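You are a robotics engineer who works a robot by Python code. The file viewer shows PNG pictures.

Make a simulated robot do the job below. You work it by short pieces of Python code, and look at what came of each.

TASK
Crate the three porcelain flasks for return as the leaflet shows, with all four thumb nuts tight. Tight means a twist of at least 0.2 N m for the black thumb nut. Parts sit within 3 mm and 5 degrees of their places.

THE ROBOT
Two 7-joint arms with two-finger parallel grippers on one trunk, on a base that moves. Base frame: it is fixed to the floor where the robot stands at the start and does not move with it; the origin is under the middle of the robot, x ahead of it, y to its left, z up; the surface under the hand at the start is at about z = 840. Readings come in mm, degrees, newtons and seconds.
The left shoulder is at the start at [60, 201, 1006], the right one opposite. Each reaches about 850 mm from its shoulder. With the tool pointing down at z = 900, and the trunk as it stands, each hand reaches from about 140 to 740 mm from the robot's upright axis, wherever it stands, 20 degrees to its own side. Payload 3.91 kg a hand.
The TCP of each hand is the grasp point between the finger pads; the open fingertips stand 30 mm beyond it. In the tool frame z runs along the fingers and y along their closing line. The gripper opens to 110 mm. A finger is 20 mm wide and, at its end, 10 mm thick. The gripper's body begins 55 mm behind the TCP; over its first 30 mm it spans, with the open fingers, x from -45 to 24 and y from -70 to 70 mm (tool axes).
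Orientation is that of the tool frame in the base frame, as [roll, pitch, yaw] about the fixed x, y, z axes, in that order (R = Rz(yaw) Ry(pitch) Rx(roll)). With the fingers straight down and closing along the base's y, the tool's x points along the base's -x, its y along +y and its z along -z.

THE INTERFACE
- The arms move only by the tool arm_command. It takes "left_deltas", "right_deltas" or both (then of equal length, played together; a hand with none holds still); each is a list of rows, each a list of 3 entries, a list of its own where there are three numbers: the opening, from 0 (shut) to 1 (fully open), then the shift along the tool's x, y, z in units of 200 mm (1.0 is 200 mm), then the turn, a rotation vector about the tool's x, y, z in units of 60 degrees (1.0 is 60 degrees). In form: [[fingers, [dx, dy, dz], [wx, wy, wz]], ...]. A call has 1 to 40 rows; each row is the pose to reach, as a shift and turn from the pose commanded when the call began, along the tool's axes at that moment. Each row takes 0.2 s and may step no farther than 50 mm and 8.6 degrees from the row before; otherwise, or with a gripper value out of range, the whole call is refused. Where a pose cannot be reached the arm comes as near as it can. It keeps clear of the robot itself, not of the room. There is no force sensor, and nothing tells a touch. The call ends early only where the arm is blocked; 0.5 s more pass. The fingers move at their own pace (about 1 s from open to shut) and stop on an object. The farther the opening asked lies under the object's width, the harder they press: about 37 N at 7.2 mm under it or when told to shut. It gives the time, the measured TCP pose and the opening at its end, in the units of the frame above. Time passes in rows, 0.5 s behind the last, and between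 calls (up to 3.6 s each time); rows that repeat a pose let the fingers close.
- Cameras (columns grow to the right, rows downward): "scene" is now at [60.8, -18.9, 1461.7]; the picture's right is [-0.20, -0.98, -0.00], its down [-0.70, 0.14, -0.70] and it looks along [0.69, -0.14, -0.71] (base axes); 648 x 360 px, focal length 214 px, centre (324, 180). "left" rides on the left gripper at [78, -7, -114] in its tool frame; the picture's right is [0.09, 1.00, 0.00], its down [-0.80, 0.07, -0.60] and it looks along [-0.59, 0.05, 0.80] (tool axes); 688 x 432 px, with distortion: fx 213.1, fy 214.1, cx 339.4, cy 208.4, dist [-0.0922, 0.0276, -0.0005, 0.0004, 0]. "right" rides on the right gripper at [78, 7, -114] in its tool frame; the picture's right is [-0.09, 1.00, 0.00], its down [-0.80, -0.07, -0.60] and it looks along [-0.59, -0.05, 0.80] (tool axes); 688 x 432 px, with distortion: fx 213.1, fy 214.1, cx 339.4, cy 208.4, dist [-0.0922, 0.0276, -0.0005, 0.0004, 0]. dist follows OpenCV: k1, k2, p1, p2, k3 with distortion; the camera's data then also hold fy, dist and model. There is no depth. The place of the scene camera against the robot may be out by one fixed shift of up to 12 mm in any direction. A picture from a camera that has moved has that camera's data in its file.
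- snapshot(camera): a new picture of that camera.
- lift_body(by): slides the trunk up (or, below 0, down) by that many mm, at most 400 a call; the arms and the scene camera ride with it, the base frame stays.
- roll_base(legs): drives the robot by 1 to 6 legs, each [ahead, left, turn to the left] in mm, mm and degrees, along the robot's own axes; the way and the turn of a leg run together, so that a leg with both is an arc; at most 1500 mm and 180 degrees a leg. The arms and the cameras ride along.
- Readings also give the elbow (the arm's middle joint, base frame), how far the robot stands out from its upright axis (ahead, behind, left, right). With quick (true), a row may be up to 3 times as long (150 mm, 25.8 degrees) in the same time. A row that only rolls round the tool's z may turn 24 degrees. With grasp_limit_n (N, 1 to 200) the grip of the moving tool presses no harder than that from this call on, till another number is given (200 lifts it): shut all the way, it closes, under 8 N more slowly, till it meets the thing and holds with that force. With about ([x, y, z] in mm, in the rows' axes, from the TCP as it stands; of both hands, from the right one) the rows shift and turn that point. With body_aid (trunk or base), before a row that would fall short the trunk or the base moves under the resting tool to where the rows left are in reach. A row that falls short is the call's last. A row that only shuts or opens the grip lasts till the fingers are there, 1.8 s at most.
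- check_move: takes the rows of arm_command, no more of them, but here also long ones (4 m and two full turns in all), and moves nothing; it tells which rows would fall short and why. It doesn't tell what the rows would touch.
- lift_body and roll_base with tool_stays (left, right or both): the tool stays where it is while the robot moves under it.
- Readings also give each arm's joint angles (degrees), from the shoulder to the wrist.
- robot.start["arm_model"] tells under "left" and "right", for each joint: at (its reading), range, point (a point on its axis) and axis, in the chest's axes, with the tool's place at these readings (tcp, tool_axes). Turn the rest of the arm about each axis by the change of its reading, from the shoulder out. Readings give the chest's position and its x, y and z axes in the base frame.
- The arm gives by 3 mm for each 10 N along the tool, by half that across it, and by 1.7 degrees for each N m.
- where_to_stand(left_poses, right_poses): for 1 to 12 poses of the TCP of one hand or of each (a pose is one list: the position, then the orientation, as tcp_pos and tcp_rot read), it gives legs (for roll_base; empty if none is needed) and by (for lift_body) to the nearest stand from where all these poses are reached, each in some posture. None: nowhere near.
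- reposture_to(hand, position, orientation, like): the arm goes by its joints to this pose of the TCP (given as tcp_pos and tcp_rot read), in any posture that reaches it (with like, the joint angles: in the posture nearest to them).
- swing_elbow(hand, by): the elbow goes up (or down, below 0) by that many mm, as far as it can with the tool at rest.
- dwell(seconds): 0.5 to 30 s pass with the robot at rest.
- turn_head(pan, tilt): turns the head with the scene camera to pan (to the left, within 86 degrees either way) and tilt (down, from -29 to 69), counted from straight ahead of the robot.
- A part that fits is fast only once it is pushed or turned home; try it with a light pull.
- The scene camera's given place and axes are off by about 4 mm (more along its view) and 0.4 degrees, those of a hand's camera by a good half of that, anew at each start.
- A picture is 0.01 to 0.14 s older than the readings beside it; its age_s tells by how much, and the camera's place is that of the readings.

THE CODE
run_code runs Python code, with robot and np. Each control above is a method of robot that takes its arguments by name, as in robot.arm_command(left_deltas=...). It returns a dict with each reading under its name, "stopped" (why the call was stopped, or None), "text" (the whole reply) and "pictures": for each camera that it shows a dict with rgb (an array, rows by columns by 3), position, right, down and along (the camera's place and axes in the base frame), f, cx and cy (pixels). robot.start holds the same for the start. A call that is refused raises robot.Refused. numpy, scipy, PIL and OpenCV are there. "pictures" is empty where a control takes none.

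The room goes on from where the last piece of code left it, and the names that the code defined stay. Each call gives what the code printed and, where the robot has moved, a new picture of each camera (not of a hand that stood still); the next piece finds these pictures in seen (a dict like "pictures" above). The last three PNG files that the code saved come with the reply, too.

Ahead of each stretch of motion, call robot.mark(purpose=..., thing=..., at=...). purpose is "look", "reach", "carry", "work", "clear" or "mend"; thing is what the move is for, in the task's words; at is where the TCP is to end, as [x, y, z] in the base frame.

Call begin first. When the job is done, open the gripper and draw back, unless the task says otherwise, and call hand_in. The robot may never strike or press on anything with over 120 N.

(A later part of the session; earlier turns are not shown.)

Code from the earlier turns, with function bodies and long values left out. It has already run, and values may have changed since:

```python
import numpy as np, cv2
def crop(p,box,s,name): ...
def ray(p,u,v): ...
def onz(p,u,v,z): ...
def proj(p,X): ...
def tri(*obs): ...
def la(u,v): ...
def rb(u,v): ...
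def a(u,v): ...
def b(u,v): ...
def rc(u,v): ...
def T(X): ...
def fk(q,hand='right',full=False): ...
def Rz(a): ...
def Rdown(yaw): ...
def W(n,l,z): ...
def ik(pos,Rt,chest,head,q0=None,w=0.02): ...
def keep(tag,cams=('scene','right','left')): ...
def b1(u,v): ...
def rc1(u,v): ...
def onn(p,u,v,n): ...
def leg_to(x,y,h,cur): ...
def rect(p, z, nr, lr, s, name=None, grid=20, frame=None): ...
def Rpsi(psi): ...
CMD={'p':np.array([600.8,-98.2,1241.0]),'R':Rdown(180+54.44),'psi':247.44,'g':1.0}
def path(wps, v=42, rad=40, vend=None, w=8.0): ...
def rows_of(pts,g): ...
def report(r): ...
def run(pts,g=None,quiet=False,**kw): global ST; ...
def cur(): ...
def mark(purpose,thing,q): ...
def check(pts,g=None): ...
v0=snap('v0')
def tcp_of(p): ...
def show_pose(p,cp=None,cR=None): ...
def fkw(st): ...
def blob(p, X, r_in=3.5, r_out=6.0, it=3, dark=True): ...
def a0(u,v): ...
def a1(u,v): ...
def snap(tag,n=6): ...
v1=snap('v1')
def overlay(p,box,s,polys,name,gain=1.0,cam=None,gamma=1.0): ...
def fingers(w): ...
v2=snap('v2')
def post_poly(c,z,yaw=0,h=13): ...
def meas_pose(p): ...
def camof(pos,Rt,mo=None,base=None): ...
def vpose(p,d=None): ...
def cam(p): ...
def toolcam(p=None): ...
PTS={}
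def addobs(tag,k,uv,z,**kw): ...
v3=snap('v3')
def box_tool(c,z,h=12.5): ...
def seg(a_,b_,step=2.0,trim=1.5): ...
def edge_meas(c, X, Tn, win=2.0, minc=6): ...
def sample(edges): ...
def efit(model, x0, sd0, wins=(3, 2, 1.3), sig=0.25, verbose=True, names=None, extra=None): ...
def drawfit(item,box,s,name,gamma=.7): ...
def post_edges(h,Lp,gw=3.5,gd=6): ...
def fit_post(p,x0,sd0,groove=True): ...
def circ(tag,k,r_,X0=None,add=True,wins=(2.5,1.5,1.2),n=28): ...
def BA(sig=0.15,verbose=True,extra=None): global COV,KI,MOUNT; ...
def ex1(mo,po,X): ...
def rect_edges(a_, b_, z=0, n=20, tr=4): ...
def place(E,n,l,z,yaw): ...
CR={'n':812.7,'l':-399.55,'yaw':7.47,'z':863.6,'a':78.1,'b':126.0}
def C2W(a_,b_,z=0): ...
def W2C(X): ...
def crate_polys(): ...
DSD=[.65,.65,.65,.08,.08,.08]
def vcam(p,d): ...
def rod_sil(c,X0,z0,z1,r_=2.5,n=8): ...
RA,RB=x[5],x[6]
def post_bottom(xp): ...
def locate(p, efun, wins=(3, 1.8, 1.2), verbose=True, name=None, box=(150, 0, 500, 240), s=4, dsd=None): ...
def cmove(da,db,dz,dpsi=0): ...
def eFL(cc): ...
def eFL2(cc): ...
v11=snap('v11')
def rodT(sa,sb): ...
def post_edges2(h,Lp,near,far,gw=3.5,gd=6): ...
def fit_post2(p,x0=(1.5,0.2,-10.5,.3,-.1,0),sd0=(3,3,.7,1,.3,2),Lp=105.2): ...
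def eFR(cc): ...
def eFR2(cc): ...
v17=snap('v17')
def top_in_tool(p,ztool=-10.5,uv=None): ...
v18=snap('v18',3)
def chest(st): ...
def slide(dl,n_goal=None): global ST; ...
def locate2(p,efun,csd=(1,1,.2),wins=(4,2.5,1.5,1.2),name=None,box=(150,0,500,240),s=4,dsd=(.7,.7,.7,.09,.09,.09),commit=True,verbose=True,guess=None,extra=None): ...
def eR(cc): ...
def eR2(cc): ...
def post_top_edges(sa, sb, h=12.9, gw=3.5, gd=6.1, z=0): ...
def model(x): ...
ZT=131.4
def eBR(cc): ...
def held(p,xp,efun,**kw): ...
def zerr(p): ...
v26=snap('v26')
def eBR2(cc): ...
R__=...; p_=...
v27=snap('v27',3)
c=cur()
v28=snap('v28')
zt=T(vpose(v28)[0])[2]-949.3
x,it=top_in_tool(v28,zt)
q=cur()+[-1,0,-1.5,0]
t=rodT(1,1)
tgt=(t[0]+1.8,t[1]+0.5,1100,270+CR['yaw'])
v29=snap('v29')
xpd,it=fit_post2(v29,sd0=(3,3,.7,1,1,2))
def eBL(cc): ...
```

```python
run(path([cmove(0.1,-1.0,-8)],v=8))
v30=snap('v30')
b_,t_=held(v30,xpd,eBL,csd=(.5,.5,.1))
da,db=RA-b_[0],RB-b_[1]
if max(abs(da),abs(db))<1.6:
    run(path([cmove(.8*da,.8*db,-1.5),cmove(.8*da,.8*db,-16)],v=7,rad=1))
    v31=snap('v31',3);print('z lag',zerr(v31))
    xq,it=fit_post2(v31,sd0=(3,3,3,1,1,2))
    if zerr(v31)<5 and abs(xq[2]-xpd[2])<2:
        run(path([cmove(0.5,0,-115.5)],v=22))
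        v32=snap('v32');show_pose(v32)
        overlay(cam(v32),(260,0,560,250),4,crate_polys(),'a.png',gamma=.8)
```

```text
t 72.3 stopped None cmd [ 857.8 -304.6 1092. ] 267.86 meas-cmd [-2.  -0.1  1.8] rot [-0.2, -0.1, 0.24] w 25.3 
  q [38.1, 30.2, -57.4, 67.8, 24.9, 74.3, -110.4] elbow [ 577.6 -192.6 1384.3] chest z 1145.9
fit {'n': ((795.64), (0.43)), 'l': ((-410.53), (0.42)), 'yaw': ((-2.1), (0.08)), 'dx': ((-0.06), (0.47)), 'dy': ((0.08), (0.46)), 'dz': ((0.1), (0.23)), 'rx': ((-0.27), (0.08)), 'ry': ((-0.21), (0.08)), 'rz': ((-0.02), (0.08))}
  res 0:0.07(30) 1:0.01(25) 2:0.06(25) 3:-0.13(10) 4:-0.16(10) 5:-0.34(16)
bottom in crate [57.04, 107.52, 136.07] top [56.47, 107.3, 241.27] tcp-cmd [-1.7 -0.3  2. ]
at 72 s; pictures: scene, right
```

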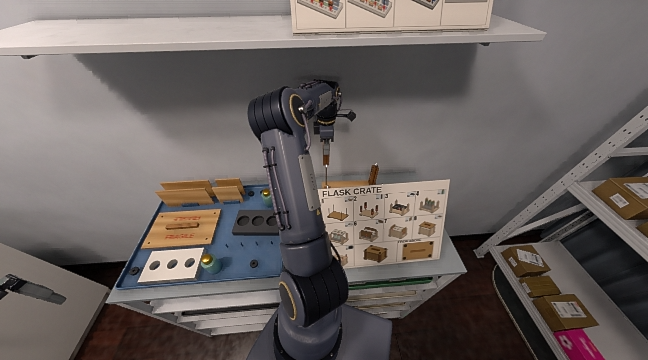

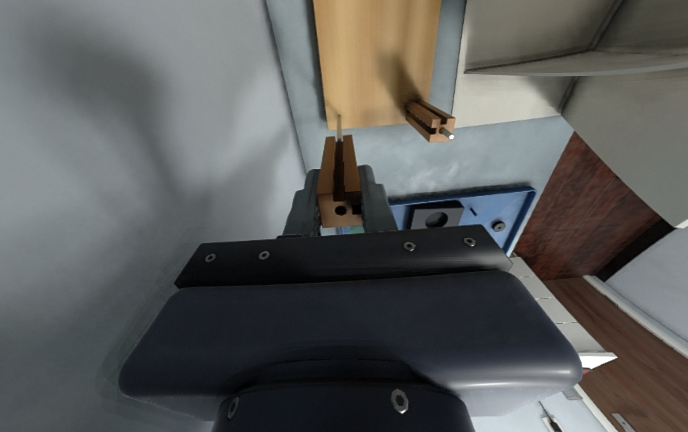

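```python
q=cmove(.7,-1.8,0)
run([q,q]+path([cmove(.7,-1.8,-15)],v=7)[1:])
v31=snap('v31',3);print('z lag',zerr(v31))
xq,it=fit_post2(v31,sd0=(3,3,3,1,1,2))
if zerr(v31)<5 and abs(xq[2]-xpd[2])<2:
    run(path([cmove(0.5,0,-116)],v=22))
    v32=snap('v32');show_pose(v32)
    overlay(cam(v32),(260,0,560,250),4,crate_polys(),'a.png',gamma=.8)
```

```text
t 73.6 stopped None cmd [ 858.5 -306.4 1077. ] 267.86 meas-cmd [-1.2 -0.6  1.1] rot [-0.2, -0.1, 0.24] w 25.3 
  q [39.1, 31.1, -56.5, 68.9, 25.6, 72.4, -111.0] elbow [ 581.2 -189.6 1380.8] chest z 1145.9
z lag 1.5295608221031216
fit {'x': ((0.69), (0.19)), 'y': ((0.11), (0.06)), 'z': ((-11.08), (0.26)), 'rx': ((0.21), (0.07)), 'ry': ((-0.49), (0.07)), 'rz': ((-0.2), (0.29))}
  res 0:-0.04(14) 1:0.05(14) 2:0.10(6) 3:0.05(6) 4:-0.06(20) 5:0.16(6) 6:0.05(6) 7:-0.13(5) 8:-0.10(5)
t 75.4 stopped None cmd [ 859.  -306.5  961. ] 267.86 meas-cmd [-2.6 -0.4  4.5] rot [-0.2, -0.1, 0.24] w 25.3 
  q [44.6, 40.8, -50.9, 74.5, 32.9, 58.7, -115.7] elbow [ 615.8 -183.9 1331.5] chest z 1146.2
cam-derived tcp-cmd [-2.7  0.6  4.3] rotvec(n,l,z) [-0.11, 0.01, 0.21]
code18:19: RuntimeWarning: invalid value encountered in cast
  else: cv2.polylines(im,[np.round(uv*16).astype(np.int32)],False,col,1,cv2.LINE_AA,4)
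at 75 s; pictures: scene, right, a.png
```

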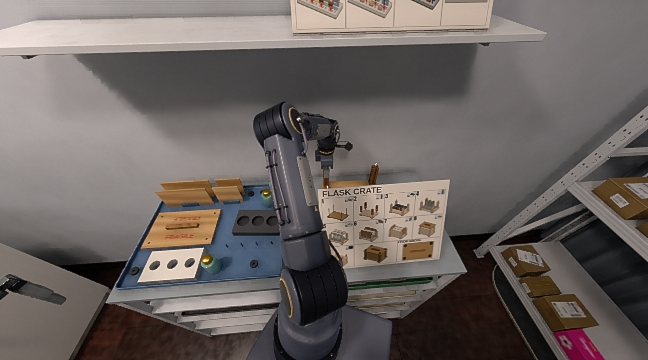

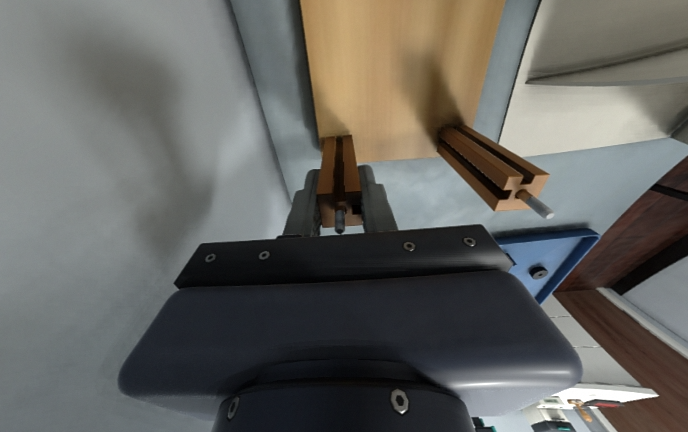

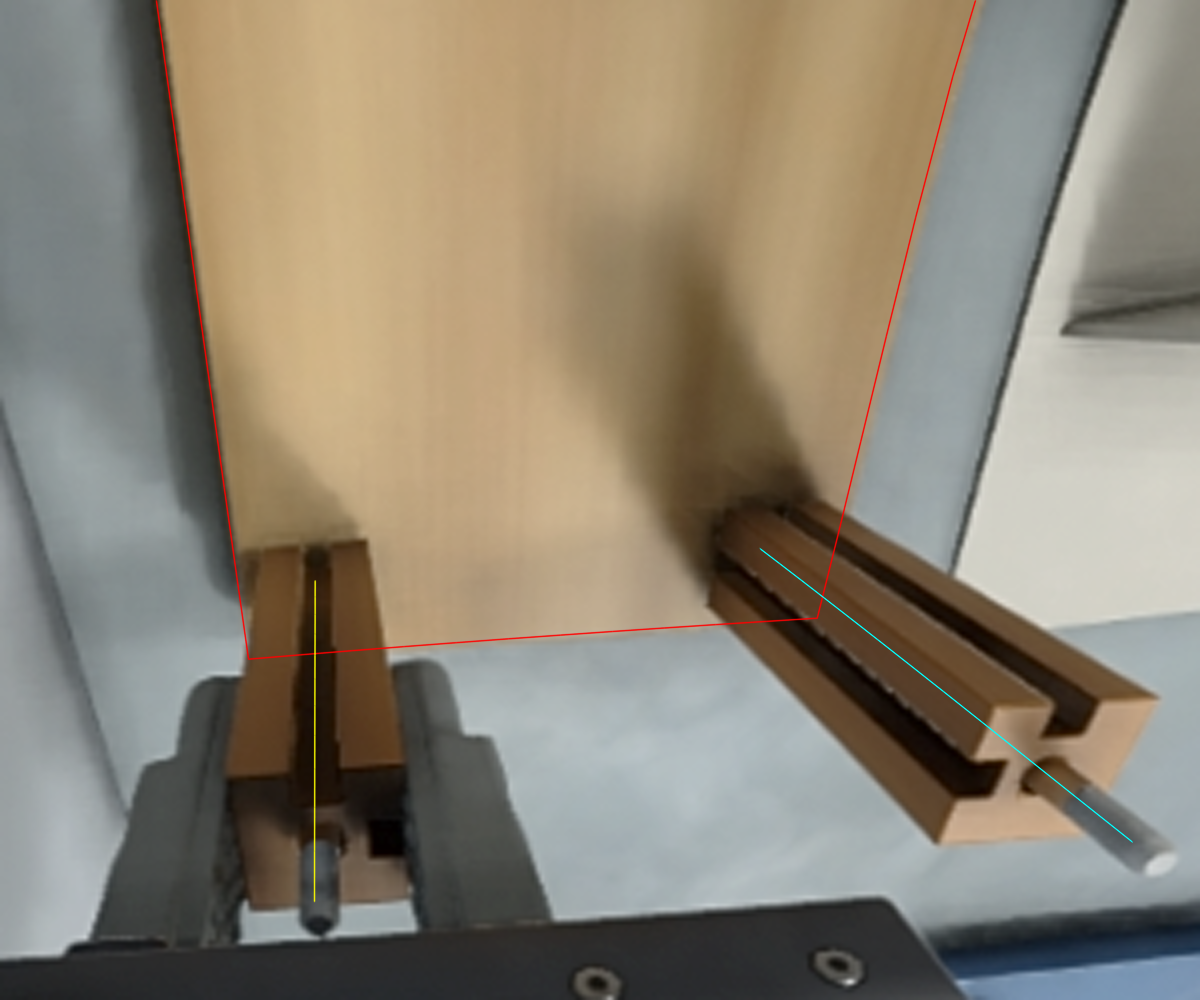

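```python
mark('work','crate base',cmove(-10,2,0))
run(path([cmove(-10,2,-1,1.8)],v=6))
v33=snap('v33');show_pose(v33)
def eBL2(cc):
    a_=CR['a'];return [('s',(a_,10,0),(a_,105,0),30),('s',(-a_,10,0),(-a_,85,0),25),('s',(-30,126,0),(30,126,0),25),('c',(-RA,RB,ZT-1),1.9,0,360,12)]
p_,R__=locate2(v33,eBL2,csd=(5,5,3),guess=[790.5,-410.2,-0.2],wins=(4,2.5,1.5,1.2),name='a.png',box=(290,0,600,250),s=4)
print('tcp',W2C(p_),'tcp-cmd',T(p_-CMD['p']),'hand yaw',np.degrees(np.arctan2(*T(R__[:,0])[[1,0]]))+90)
print([rodT(*s) for s in [(-1,1),(-1,-1),(1,1),(1,-1)]])
```

```text
t 76.5 stopped None cmd [ 849.  -304.1  960. ] 269.66 meas-cmd [-0.7  1.1  3.1] rot [0.1, 0.0, -0.26] w 25.3 
  q [42.9, 40.2, -52.3, 77.1, 33.6, 57.4, -117.9] elbow [ 613.3 -180.3 1333. ] chest z 1145.0
cam-derived tcp-cmd [-0.3  1.3  2.3] rotvec(n,l,z) [-0.0, -0.03, -0.22]
fit {'n': ((791.86), (0.74)), 'l': ((-408.34), (0.72)), 'yaw': ((-0.07), (0.12)), 'dx': ((-0.03), (0.7)), 'dy': ((-0.03), (0.7)), 'dz': ((0.56), (0.09)), 'rx': ((-0.49), (0.09)), 'ry': ((-0.39), (0.07)), 'rz': ((-0.0), (0.09))}
  res 0:-0.04(30) 1:0.09(25) 2:-0.00(25) 3:0.03(12)
tcp [ 56.5 105.5  99.7] tcp-cmd [-0.6  1.2  3.3] hand yaw -0.5863279653710691
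[array([ 734.1, -302.7,  863.6]), array([ 733.9, -513.8,  863.6]), array([ 849.9, -302.9,  863.6]), array([ 849.6, -513.9,  863.6])]
at 77 s; pictures: scene, right, a.png
```

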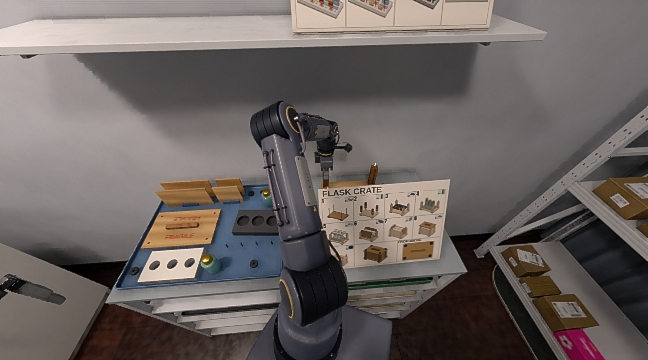

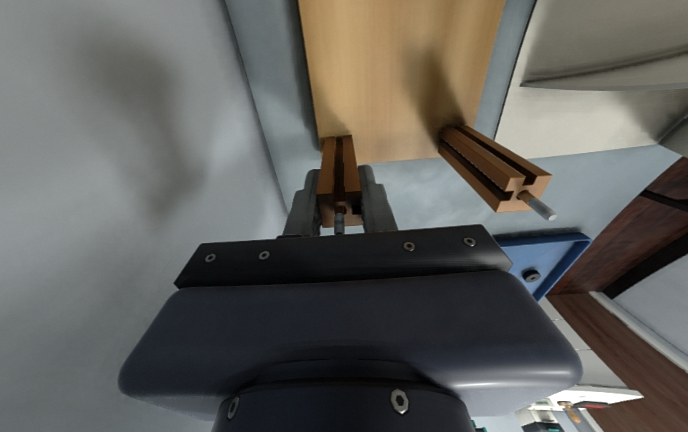

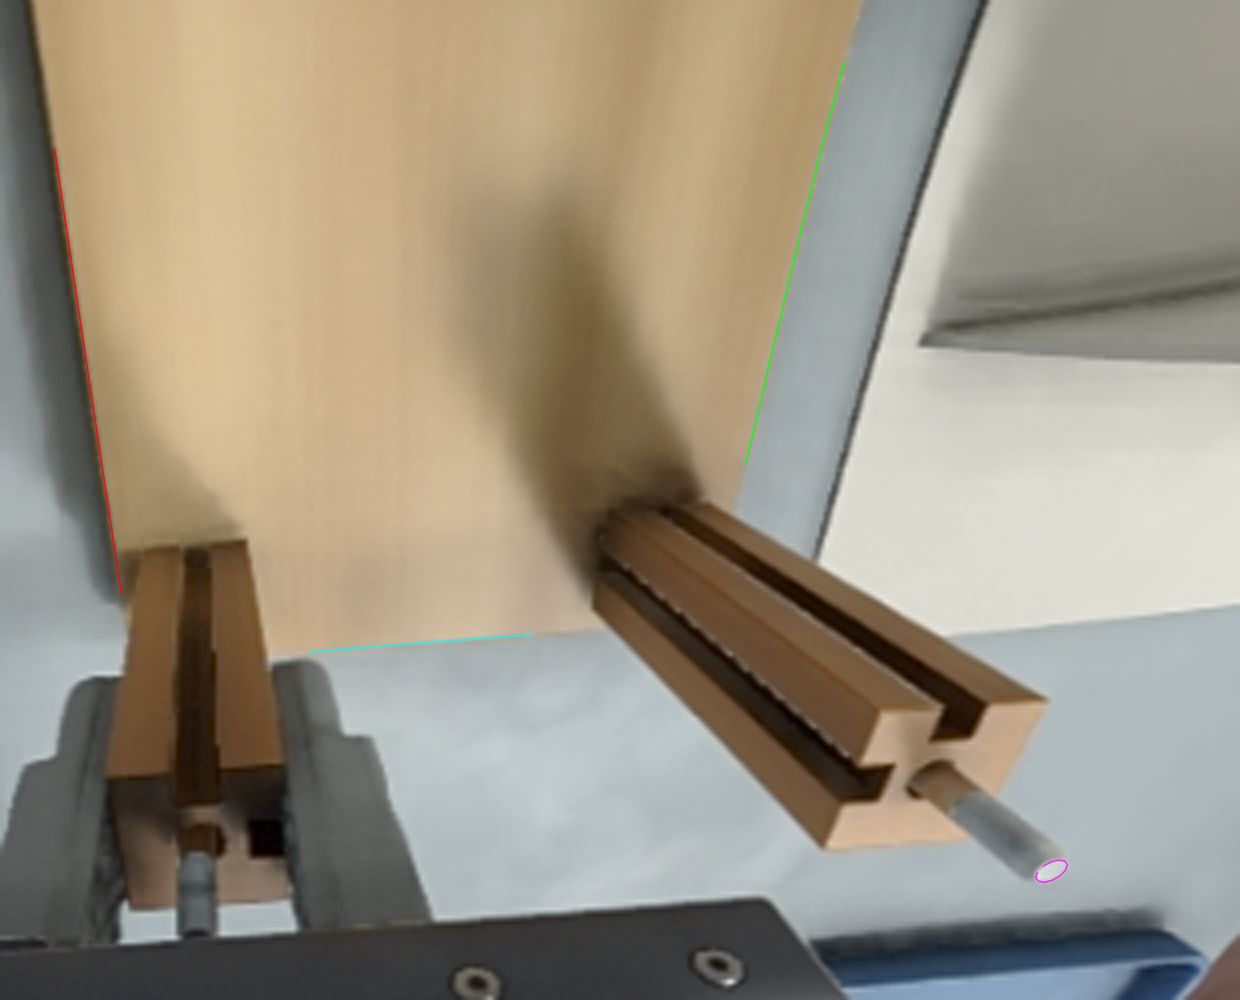

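```python
q=cmove(1.2,0,-2.5,0.3);run([q],quiet=True)
mark('clear','corner post',cur()+[0,0,110,0])
run([q],[0.40])
v34=snap('v34',3)
def model(x):
    out=[]
    for i,(p,ks,es) in enumerate([(v0,(0,1,2),(0,1,2,3)),(v1,(0,1),(2,)),(v11,(0,1),(2,)),(v17,(1,2),(3,)),(v28,(2,),(3,))]):
        E=[e for j,e in enumerate(rect_edges(x[4],x[5])) if j in es]
        if p is not v0:
            lo,hi={1:(0,85),2:(-20,85),3:(-85,40),4:(-85,-20)}[i];E+=[('s',(x[4],lo,0),(x[4],hi,0),20)]
        E+=[('c',(x[8],x[9]+(1-k)*x[6],0),x[7],0,360,24) for k in ks]
        out.append((vcam(p,x[10+6*i:16+6*i]),*place(E,x[0],x[1],x[3],x[2])))
    return out
xc=efit(model,np.r_[684.8,-19.5,-4.46,870,51.5,89,58,24.1,0,0,np.zeros(30)],np.r_[3,3,1,3,3,3,1,1,1,1,np.tile(DSD,5)],wins=(3.5,2,1.3),names='n l yaw z a b pitch r ca cb'.split()+list(range(30)),verbose=False)
print(np.round(xc[:10],2).tolist())
drawfit(model(xc)[0],(235,20,345,150),6,'a.png');drawfit(model(xc)[3],(140,40,330,250),4,'b.png')
crop(v28,(0,130,220,260),5,'c.png')
```

```text
t 77.9 stopped None cmd [ 850.2 -304.1  957.5] 269.96 meas-cmd [-1.6 -1.7  2.3] rot [-0.1, 0.0, -0.16] w 43.5 
  q [43.4, 40.6, -51.9, 76.8, 33.7, 57.4, -118.5] elbow [ 613.2 -182.  1333.6] chest z 1145.0
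[684.41, -19.42, -4.52, 869.42, 52.11, 89.74, 57.87, 24.05, 0.06, -0.04]
at 78 s; pictures: scene, right, a.png, b.png, c.png
```

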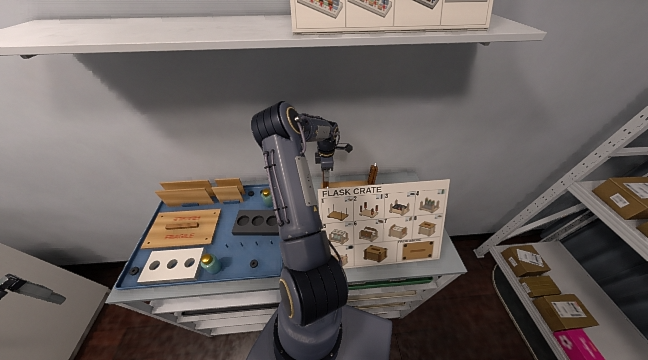

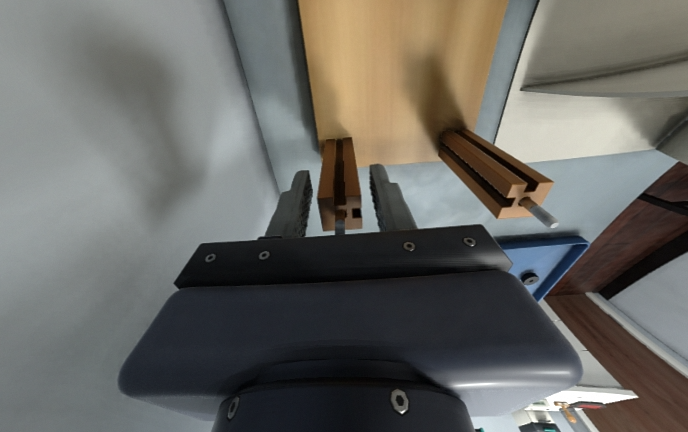

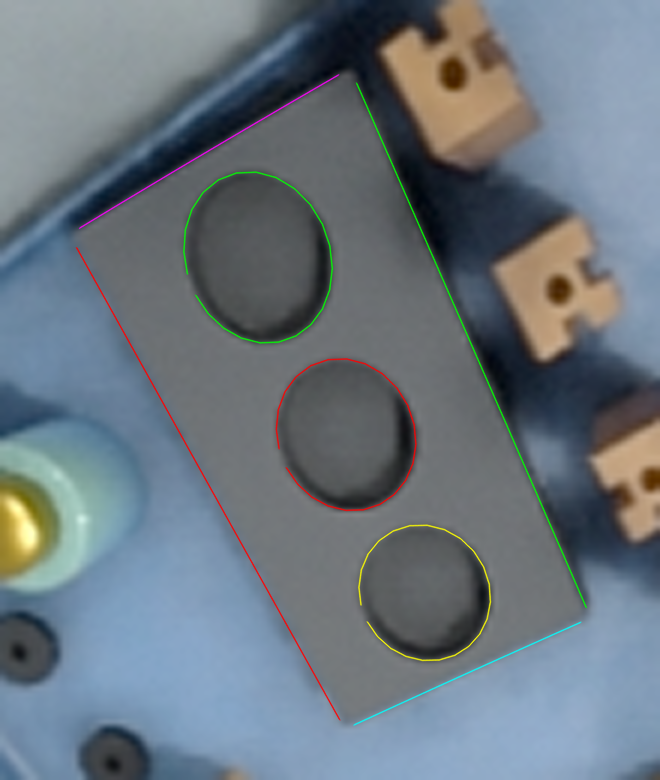

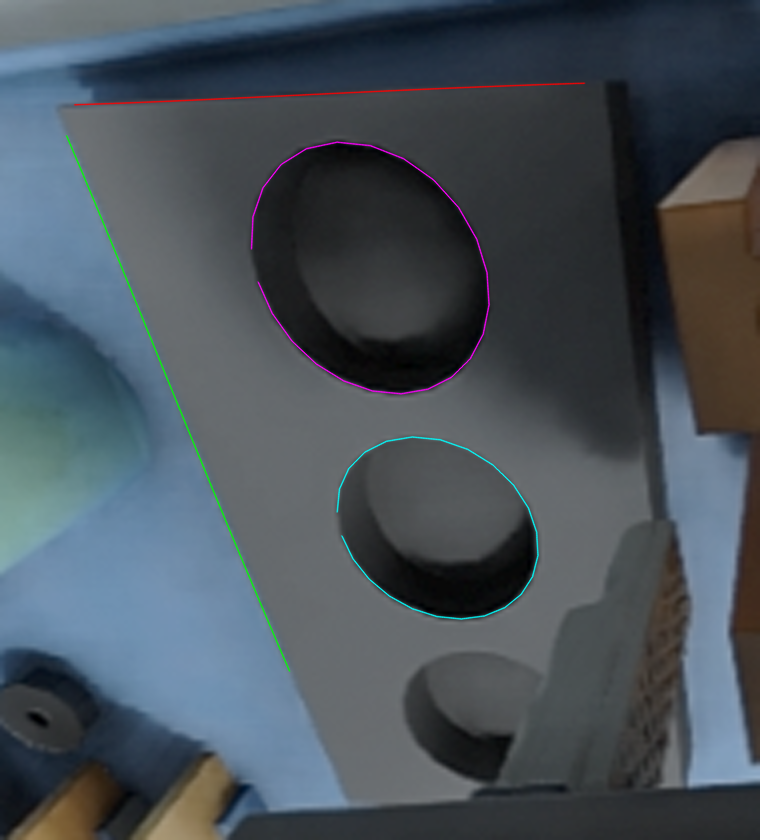

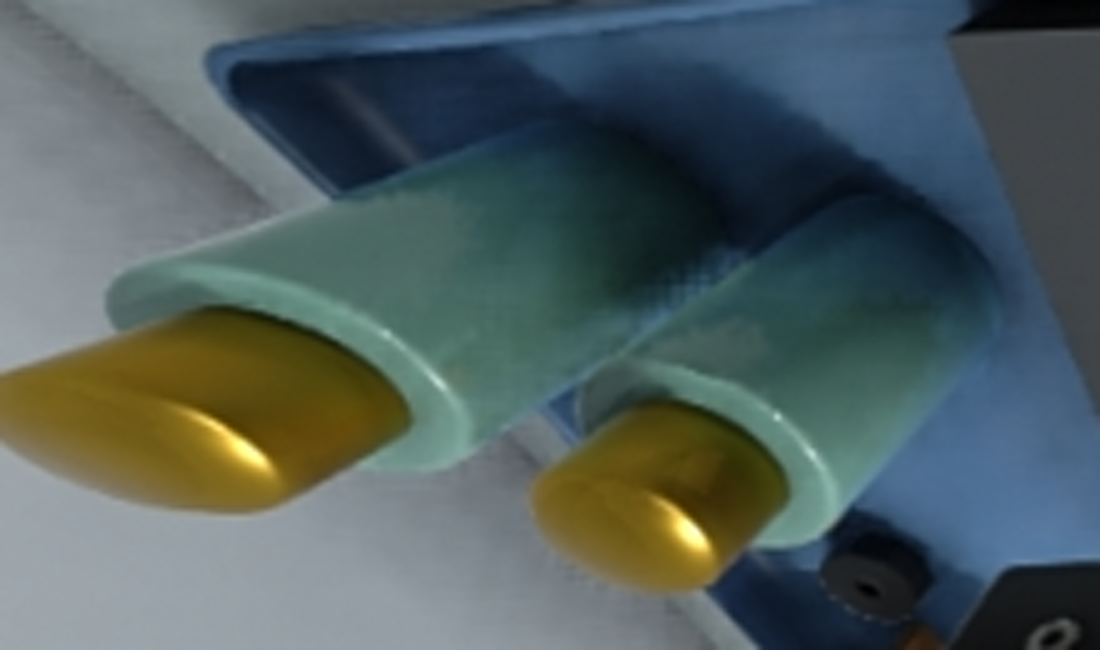

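```python
def cyl_sil(c,X0,z0,z1,r_,n=8):
    dv=np.array(c['position'])-X0;dv[2]=0;D=np.linalg.norm(dv);e=dv/D;s_=np.array([-e[1],e[0],0]);ca=min(r_/D,.99);sa=np.sqrt(1-ca*ca)
    return [('s',X0+r_*(ca*e+k*sa*s_)+[0,0,z0],X0+r_*(ca*e+k*sa*s_)+[0,0,z1],n) for k in(-1,1)]
def arc_far(c,X0,z,r_,half=60,n=10,near=False):
    dv=X0-np.array(c['position']);an=np.degrees(np.arctan2(dv[1],dv[0]))+(180 if near else 0);return [('c',X0+[0,0,z],r_,an-half,an+half,n)]
for nm,obs in [('f2',[(cam(v0),*a0(222,540)),(cam(v28),627/5,130+535/5)]),('f3',[(cam(v0),*a0(66,563)),(cam(v28),115/5,130+440/5)]),('f1',[(cam(v0),*a0(1036,585)),(cam(v2),437,209),(cam(v1),*a1(1172,603))])]:
    X,r_=tri(*obs);print(nm,T(X),r_);PTS[nm]=X
def flask_model(views):
    def model(x):
        out=[]
        for p in views:
            c=cam(p);X0=W(x[0],x[1],0)
            out.append((c,*sample(cyl_sil(c,X0,875,x[4]-6,x[2],10)+cyl_sil(c,X0,x[4]+6,x[5]-6,x[3],6)+arc_far(c,X0,x[4],x[3],50,8,near=True)+arc_far(c,X0,x[5]-2,x[3]-1,50,8))))
        return out
    return model
m=flask_model([v17,v28,v18]);g=T(PTS['f2']);x=efit(m,[g[0],g[1],21.5,14,912,930],[4,4,2,2,6,5],wins=(5,3,2,1.5),names='n l rb rc zs zt'.split());drawfit(m(x)[1],(0,130,220,260),5,'a.png');xf2=x
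m=flask_model([v2,v3]);g=T(PTS['f1']);x=efit(m,[g[0],g[1],*xf2[2:]],[4,4,.3,.3,1,1],wins=(5,3,2,1.5),names='n l rb rc zs zt'.split());drawfit(m(x)[0],(370,120,490,240),6,'b.png');xf1=x
```

```text
f2 [782.1 -53.  931.9] [0.2, 0.2]
f3 [842.9 -78.6 931.6] [1.3, 1.3]
f1 [517.5 107.8 929.9] [0.4, 0.5, 0.2]
fit {'n': ((784.67), (0.27)), 'l': ((-52.13), (0.09)), 'rb': ((22.97), (0.06)), 'rc': ((14.57), (0.05)), 'zs': ((910.87), (0.2)), 'zt': ((933.21), (0.17))}
  res 0:0.16(10) 1:0.20(10) 2:0.62(6) 3:0.57(6) 4:0.05(8) 5:0.03(8)
  res 0:0.00(10) 1:-0.23(9) 2:0.32(6) 3:-0.04(6) 4:-0.12(8) 5:0.29(8)
  res 0:-0.42(10) 1:-0.38(10) 2:-0.37(6) 3:-0.03(6) 4:0.15(8) 5:-0.15(8)
fit {'n': ((516.67), (0.34)), 'l': ((108.92), (0.49)), 'rb': ((22.96), (0.12)), 'rc': ((14.86), (0.09)), 'zs': ((910.54), (0.7)), 'zt': ((932.95), (0.63))}
  res 0:0.06(9) 1:- 2:0.22(6) 3:0.15(6) 4:-0.00(7) 5:-0.02(8)
  res 0:-0.11(9) 1:0.09(10) 2:-0.08(6) 3:-0.00(6) 4:0.03(7) 5:0.20(7)
at 78 s; pictures: a.png, b.png
```

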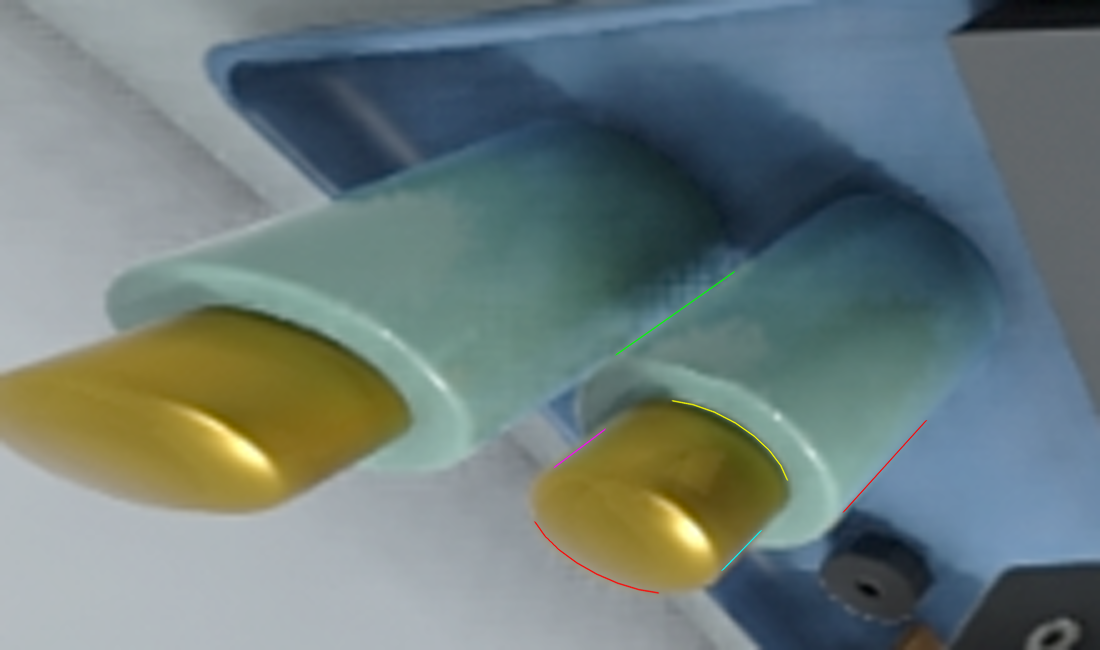

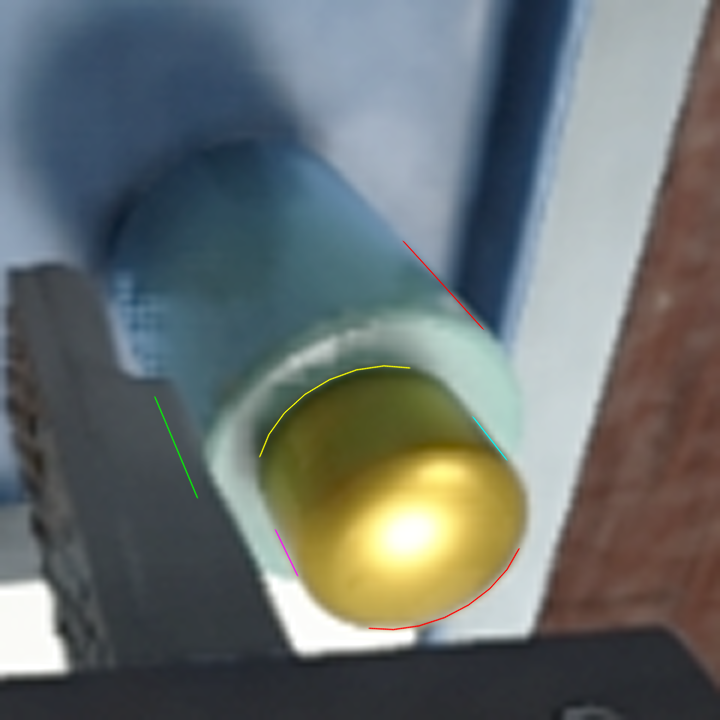

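```python
def path(wps,v=44,rad=40,w=8.0,tail=4):
    pts=[np.r_[T(CMD['p']),CMD['psi']]]+[np.array(x,float) for x in wps]
    dense=[pts[0]]
    for i in range(1,len(pts)):
        a_,b_=pts[i-1],pts[i]
        if i<len(pts)-1:
            c_=pts[i+1];r_=rad[i-1] if hasattr(rad,'__len__') else rad
            l1=max(np.linalg.norm((b_-a_)[:3]),1e-6);l2=max(np.linalg.norm((c_-b_)[:3]),1e-6)
            s1=b_+(a_-b_)*min(r_/l1,.5);s2=b_+(c_-b_)*min(r_/l2,.5)
            st=dense[-1]
            dense+=[st+(s1-st)*t for t in np.linspace(0,1,60)[1:]]
            dense+=[(1-t)**2*s1+2*t*(1-t)*b_+t*t*s2 for t in np.linspace(0,1,40)[1:]]
        else:
            st=dense[-1];dense+=[st+(b_-st)*t for t in np.linspace(0,1,60)[1:]]
    D=np.array(dense);dd=np.diff(D,axis=0)
    ds=np.maximum(np.linalg.norm(dd[:,:3],axis=1)/v,np.abs(dd[:,3])/w)+1e-9
    s=np.r_[0,np.cumsum(ds)];tot=s[-1];n=max(1,int(np.ceil(tot)))
    while True:
        k=np.arange(n);prof=np.minimum(1,np.minimum((k+1)/2.,((n-k)/(tail+1.))**1.7))
        if prof.sum()>=tot-1e-6: break
        n+=1
    ss=np.cumsum(prof)/prof.sum()*tot
    return [np.array([np.interp(x,s,D[:,j]) for j in range(4)]) for x in ss]
def ramp(n,g0,g1,i0,i1): return list(np.interp(np.arange(n),[i0,i1],[g0,g1]))
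c=cur();tgt=(686.2,-19.4,908,265.5)
mark('reach','black foam cradle',(684.4,-19.4,878))
pts=path([(c[0],c[1],1055,c[3]),(760,-170,1055,268),(686.2,-19.4,1020,265.5),tgt],rad=[22,60,45])
run(pts,ramp(len(pts),0.4,1,4,10))
v35=snap('v35');show_pose(v35)
def cradle_edges(ks=(0,1,2),lo=-85,hi=60,near=True):
    a_,b_=52.1,89.7
    return [('s',(a_,lo,0),(a_,hi,0),20),('s',(-a_,lo,0),(-a_,hi,0),20)]+([('s',(-a_+4,-b_,0),(a_-4,-b_,0),20)] if near else [])+[('c',(0,(1-k)*57.87,0),24.05,0,360,24) for k in ks]
def fit_obj(p,E,g,sd=(4,4,1,1.5),wins=(4,2.5,1.5,1.2),name=None,box=(150,0,500,240),s=4,verbose=True):
    # object pose (n,l,z,yaw) with the hand pose as read; returns it also in the tool frame
    c=cam(p);X0,T0,ID=sample(E)
    def model(x):
        M=Rz(x[3]-13);return [(c,X0@M.T+W(*x[:3]),T0@M.T,ID)]
    x=efit(model,g,sd,wins=wins,names='n l z yaw'.split(),verbose=verbose)
    if name: drawfit(model(x)[0],box,s,name)
    p_,R__=vpose(p);hy=np.degrees(np.arctan2(*T(R__[:,0])[[1,0]]))%360
    print('obj-tcp (n,l,z)',np.round(x[:3]-T(p_),2).tolist(),'obj yaw',round(x[3],2),'hand psi',round(hy,2),'tcp-cmd',T(p_-CMD['p']))
    return x,x[:3]-T(p_),hy
x,d,hy=fit_obj(v35,cradle_edges(ks=(1,2),hi=-25),[684.4,-19.4,869.4,-4.5],name='a.png',box=(200,0,480,240))
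```

```text
t 81.1 stopped None cmd [686.2 -19.4 908. ] 265.5 meas-cmd [-4.2  0.5  1.5] rot [-0.1, -0.1, -0.1] w 109.9 
  q [-1.8, 45.4, -50.7, 103.2, 31.0, 35.0, -77.4] elbow [ 502.9  -43.4 1370.6] chest z 1146.1
cam-derived tcp-cmd [-3.6  1.5  2.9] rotvec(n,l,z) [0.08, 0.08, -0.16]
fit {'n': ((684.4), (0.06)), 'l': ((-19.58), (0.03)), 'z': ((868.51), (0.1)), 'yaw': ((-4.49), (0.05))}
  res 0:0.16(19) 1:-0.20(20) 2:-0.07(20) 3:-0.30(23) 4:-0.20(24)
obj-tcp (n,l,z) [2.07, -1.19, -41.68] obj yaw -4.49 hand psi 265.37 tcp-cmd [-3.9  1.   2.2]
at 81 s; pictures: scene, right, a.png
```

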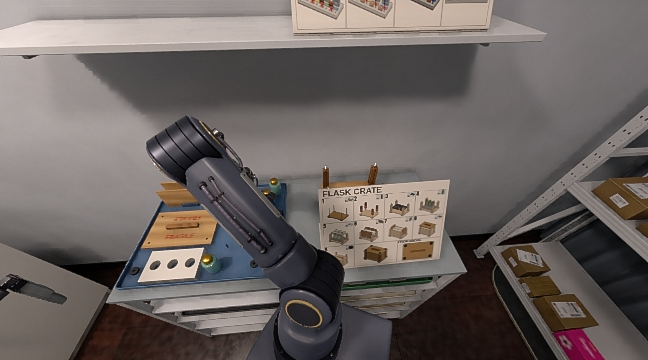

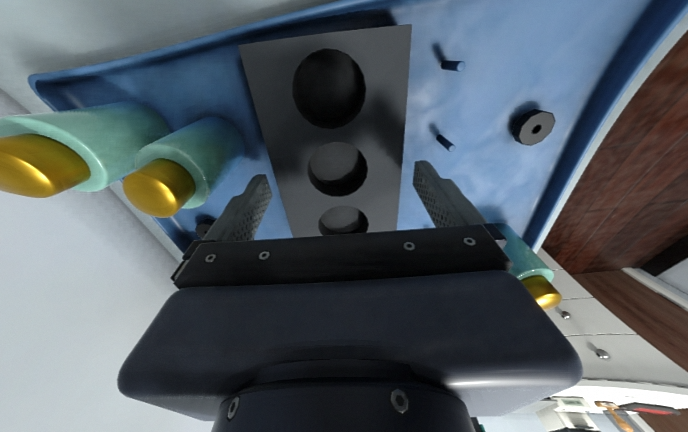

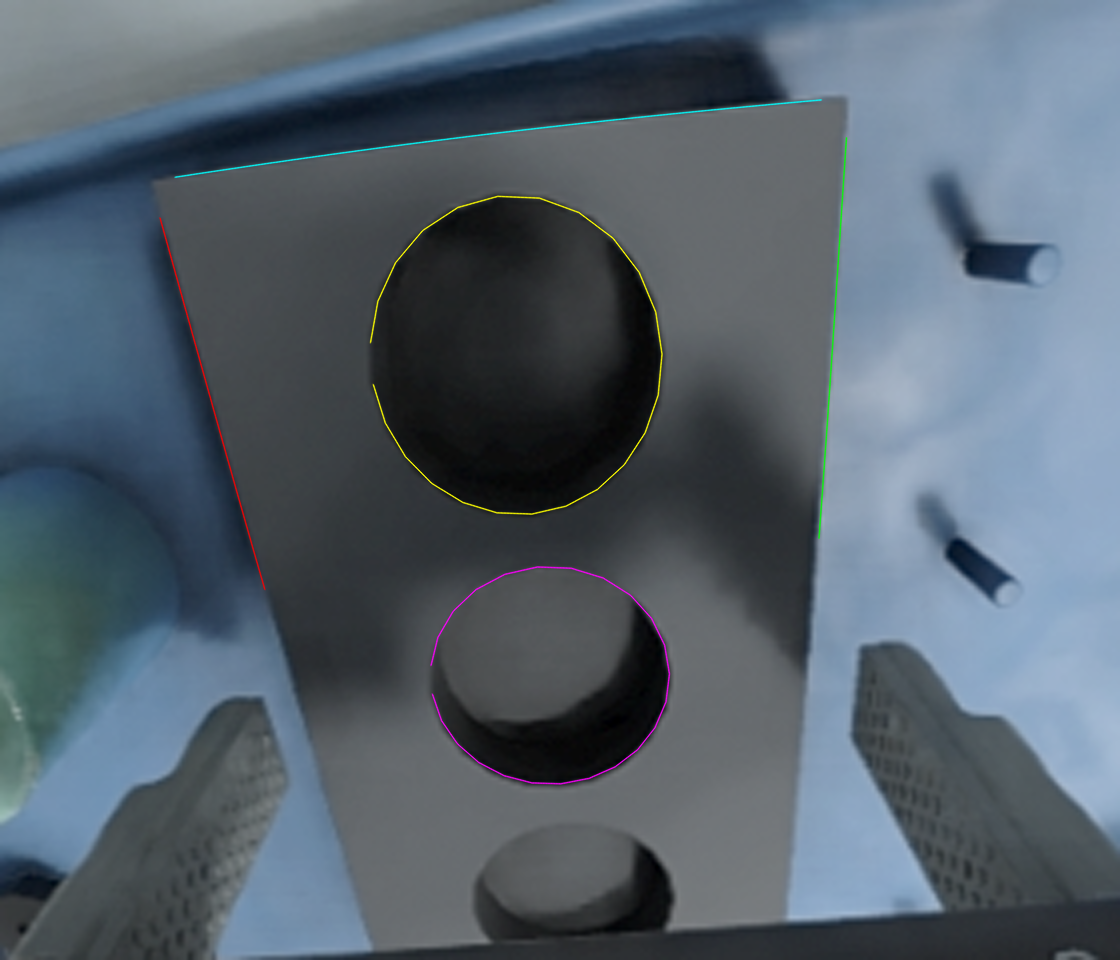

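```python
c=cur()
run(path([c+[1.8,-1.2,-5,0.1],c+[1.8,-1.2,-32,0.1]],v=12,rad=3,tail=1))
v36=snap('v36',3)
x,d,hy=fit_obj(v36,cradle_edges(ks=(1,2),hi=-25,lo=-80),[684.4,-19.6,868.5,-4.5])
if abs(d[0])<2.5 and abs(d[2]+9.7)<3:
    run([cur()],[0.0],grasp_limit_n=20)
    v37=snap('v37')
    x,d,hy=fit_obj(v37,cradle_edges(ks=(1,2),hi=-25,lo=-80),[684.4,-19.6,868.5,-4.5],name='a.png',box=(160,0,520,240),s=3)
```

```text
t 82.1 stopped None cmd [688.  -20.6 876. ] 265.6 meas-cmd [-3.1  0.   1.8] rot [-0.1, -0.1, -0.2] w 109.9 
  q [3.2, 48.7, -46.2, 102.2, 33.1, 31.1, -79.6] elbow [ 523.   -38.2 1351.5] chest z 1146.1
fit {'n': ((684.68), (0.05)), 'l': ((-20.14), (0.02)), 'z': ((869.27), (0.07)), 'yaw': ((-4.47), (0.05))}
  res 0:0.20(20) 1:-0.19(20) 2:-0.10(20) 3:-0.29(24) 4:-0.27(24)
obj-tcp (n,l,z) [-0.73, 0.78, -8.54] obj yaw -4.47 hand psi 265.38 tcp-cmd [-2.6 -0.3  1.8]
t 83.1 stopped None cmd [688.  -20.6 876. ] 265.6 meas-cmd [-3.3 -0.2  2. ] rot [-0.2, -0.1, -0.2] w 103.6 
  q [3.2, 48.7, -46.2, 102.1, 33.0, 31.4, -79.5] elbow [ 523.   -38.2 1351.5] chest z 1146.1
fit {'n': ((685.19), (0.05)), 'l': ((-19.58), (0.02)), 'z': ((869.36), (0.07)), 'yaw': ((-4.45), (0.05))}
  res 0:0.30(20) 1:-0.22(20) 2:-0.13(20) 3:-0.35(23) 4:-0.29(24)
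obj-tcp (n,l,z) [0.11, 1.1, -8.63] obj yaw -4.45 hand psi 265.37 tcp-cmd [-2.9 -0.1  2. ]
at 83 s; pictures: scene, right, a.png
```

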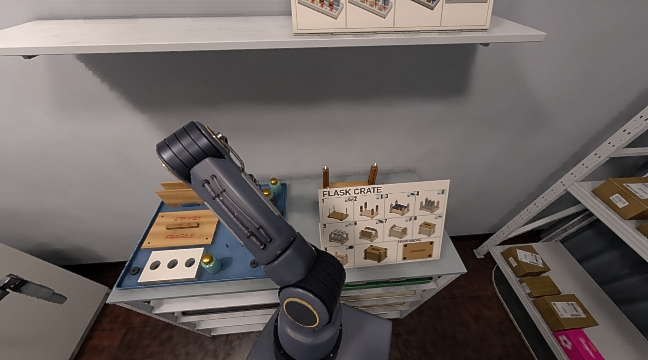

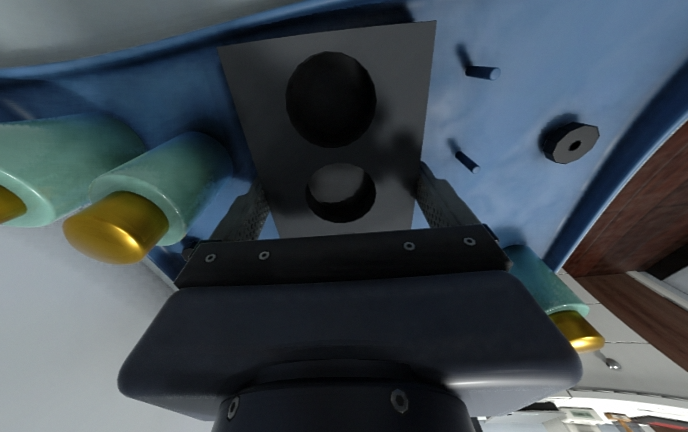

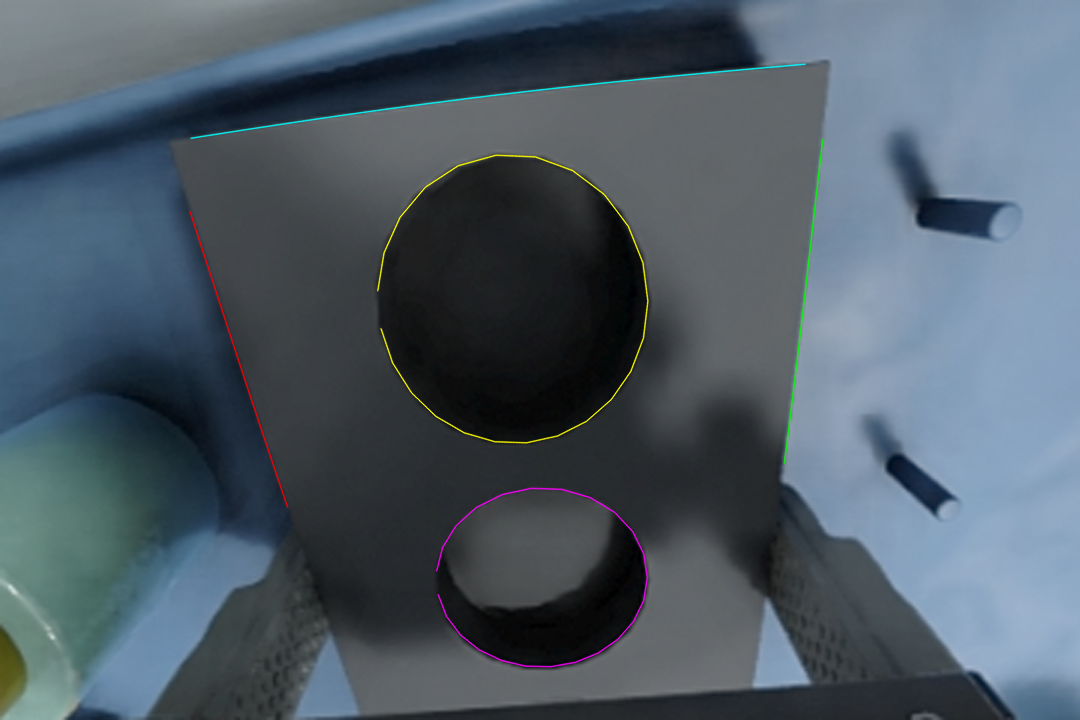

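```python
c=cur();tgt=(CR['n']+1.8,CR['l']-1.1+0.3,1016,269.9)
mark('carry','black foam cradle',(CR['n'],CR['l'],900))
run(path([(c[0],c[1],1020,c[3]),(770,-200,1058,268.5),(tgt[0],tgt[1],1056,269.9),tgt],rad=[45,60,16]))
v38=snap('v38');show_pose(v38)
def posts_polys(z=108.2): return [[C2W(s*RA+a_*13,t*RB+b_*13,z) for a_,b_ in [(1,1),(1,-1),(-1,-1),(-1,1),(1,1)]] for s in(-1,1) for t in(-1,1)]
overlay(cam(v38),(140,0,540,240),3,crate_polys()[:1]+posts_polys(),'a.png',gamma=.7)
```

```text
t 86.9 stopped None cmd [ 793.7 -409.1 1016. ] 269.9 meas-cmd [-3.8  0.4  1.8] rot [-0.2, -0.3, 0.0] w 103.6 
  q [50.9, 29.2, -54.9, 83.6, 30.1, 60.3, -131.4] elbow [ 584.  -227.6 1374.2] chest z 1145.0
cam-derived tcp-cmd [-3.2  0.7  2.9] rotvec(n,l,z) [-0.26, 0.24, -0.07]
at 87 s; pictures: scene, right, a.png
```

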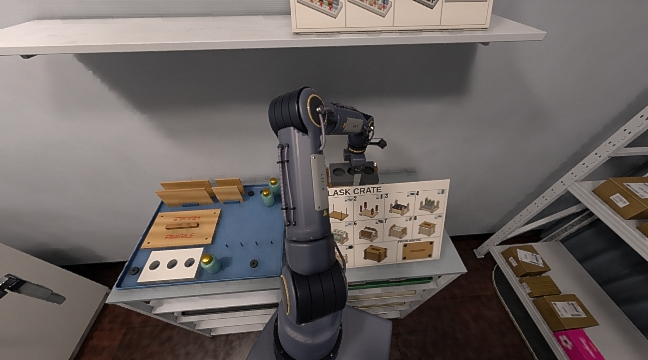

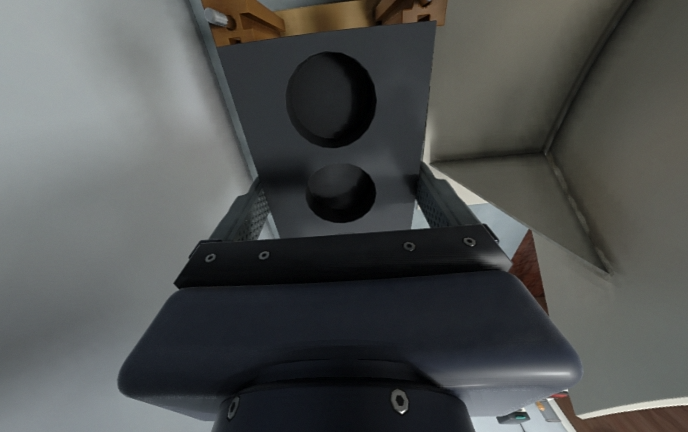

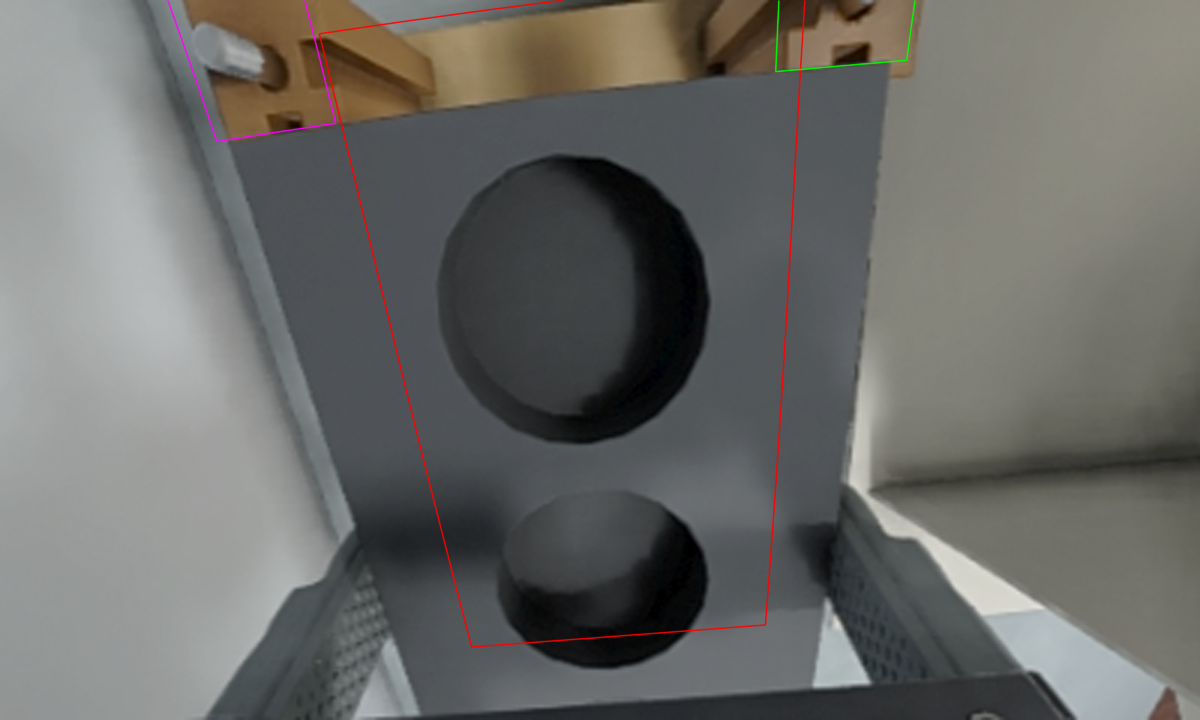

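```python
def shift_edges(E,d):
    out=[]
    for e in E:
        out.append(('c',np.array(e[1],float)+d,*e[2:]) if e[0]=='c' else ('s',np.array(e[1],float)+d,np.array(e[2],float)+d,e[3]))
    return out
def eTopR(cc):
    h=12.9;z=107.5
    fr=[('s',(-h,-2,z),(-h,h-1,z),8),('s',(-h+1,h,z),(-8,h,z),4),('s',(h,5,z),(h,h-3,z),4),('s',(-2.5,h-6.1,z),(2.5,h-6.1,z),4)]
    br=[('s',(h,-9,z),(h,h-4,z),8),('s',(-h,-h+3,z),(-h,-5,z),4),('s',(-2.5,h-6.1,z),(2.5,h-6.1,z),4),('s',(-h+6.1,-2.5,z),(-h+6.1,2.5,z),4),('c',(0,0,ZT-.5),1.9,0,360,10)]
    return shift_edges(fr,np.array([-RA,-RB,0]))+shift_edges(br,np.array([RA,-RB,0]))+[('s',(-30,-125.7,0),(25,-125.7,0),12)]
CRsave=dict(CR)
p_,R__=locate2(v38,eTopR,csd=(3,3,.2),guess=[790,-406,-0.07],wins=(3,2,1.5,1.2),name='a.png',box=(180,0,470,70),s=5)
x,d,hy=fit_obj(v38,cradle_edges(ks=(1,2),hi=-25,lo=-80),np.r_[T(p_)+[0,1.1,-8.6],0])
print('cradle in crate',W2C(W(*x[:3])))
```

```text
fit {'n': ((789.28), (0.71)), 'l': ((-405.17), (0.69)), 'yaw': ((0.05), (0.1)), 'dx': ((0.03), (0.68)), 'dy': ((-0.05), (0.69)), 'dz': ((0.44), (0.17)), 'rx': ((0.3), (0.05)), 'ry': ((0.06), (0.11)), 'rz': ((-0.02), (0.09))}
  res 0:-0.26(5) 1:0.04(4) 2:0.26(4) 3:0.01(4) 4:-0.20(7) 5:-0.23(3) 6:-0.16(4) 7:0.59(4) 8:-0.71(3) 9:-0.02(9)
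fit {'n': ((789.94), (0.05)), 'l': ((-407.54), (0.03)), 'z': ((1010.73), (0.07)), 'yaw': ((-0.03), (0.05))}
  res 0:0.22(20) 1:0.22(18) 2:-0.12(20) 3:0.00(22) 4:-0.09(24)
obj-tcp (n,l,z) [-0.26, 1.11, -8.06] obj yaw -0.03 hand psi 269.84 tcp-cmd [-3.5  0.5  2.8]
cradle in crate [  0.7  -2.4 147.1]
at 87 s; pictures: a.png
```

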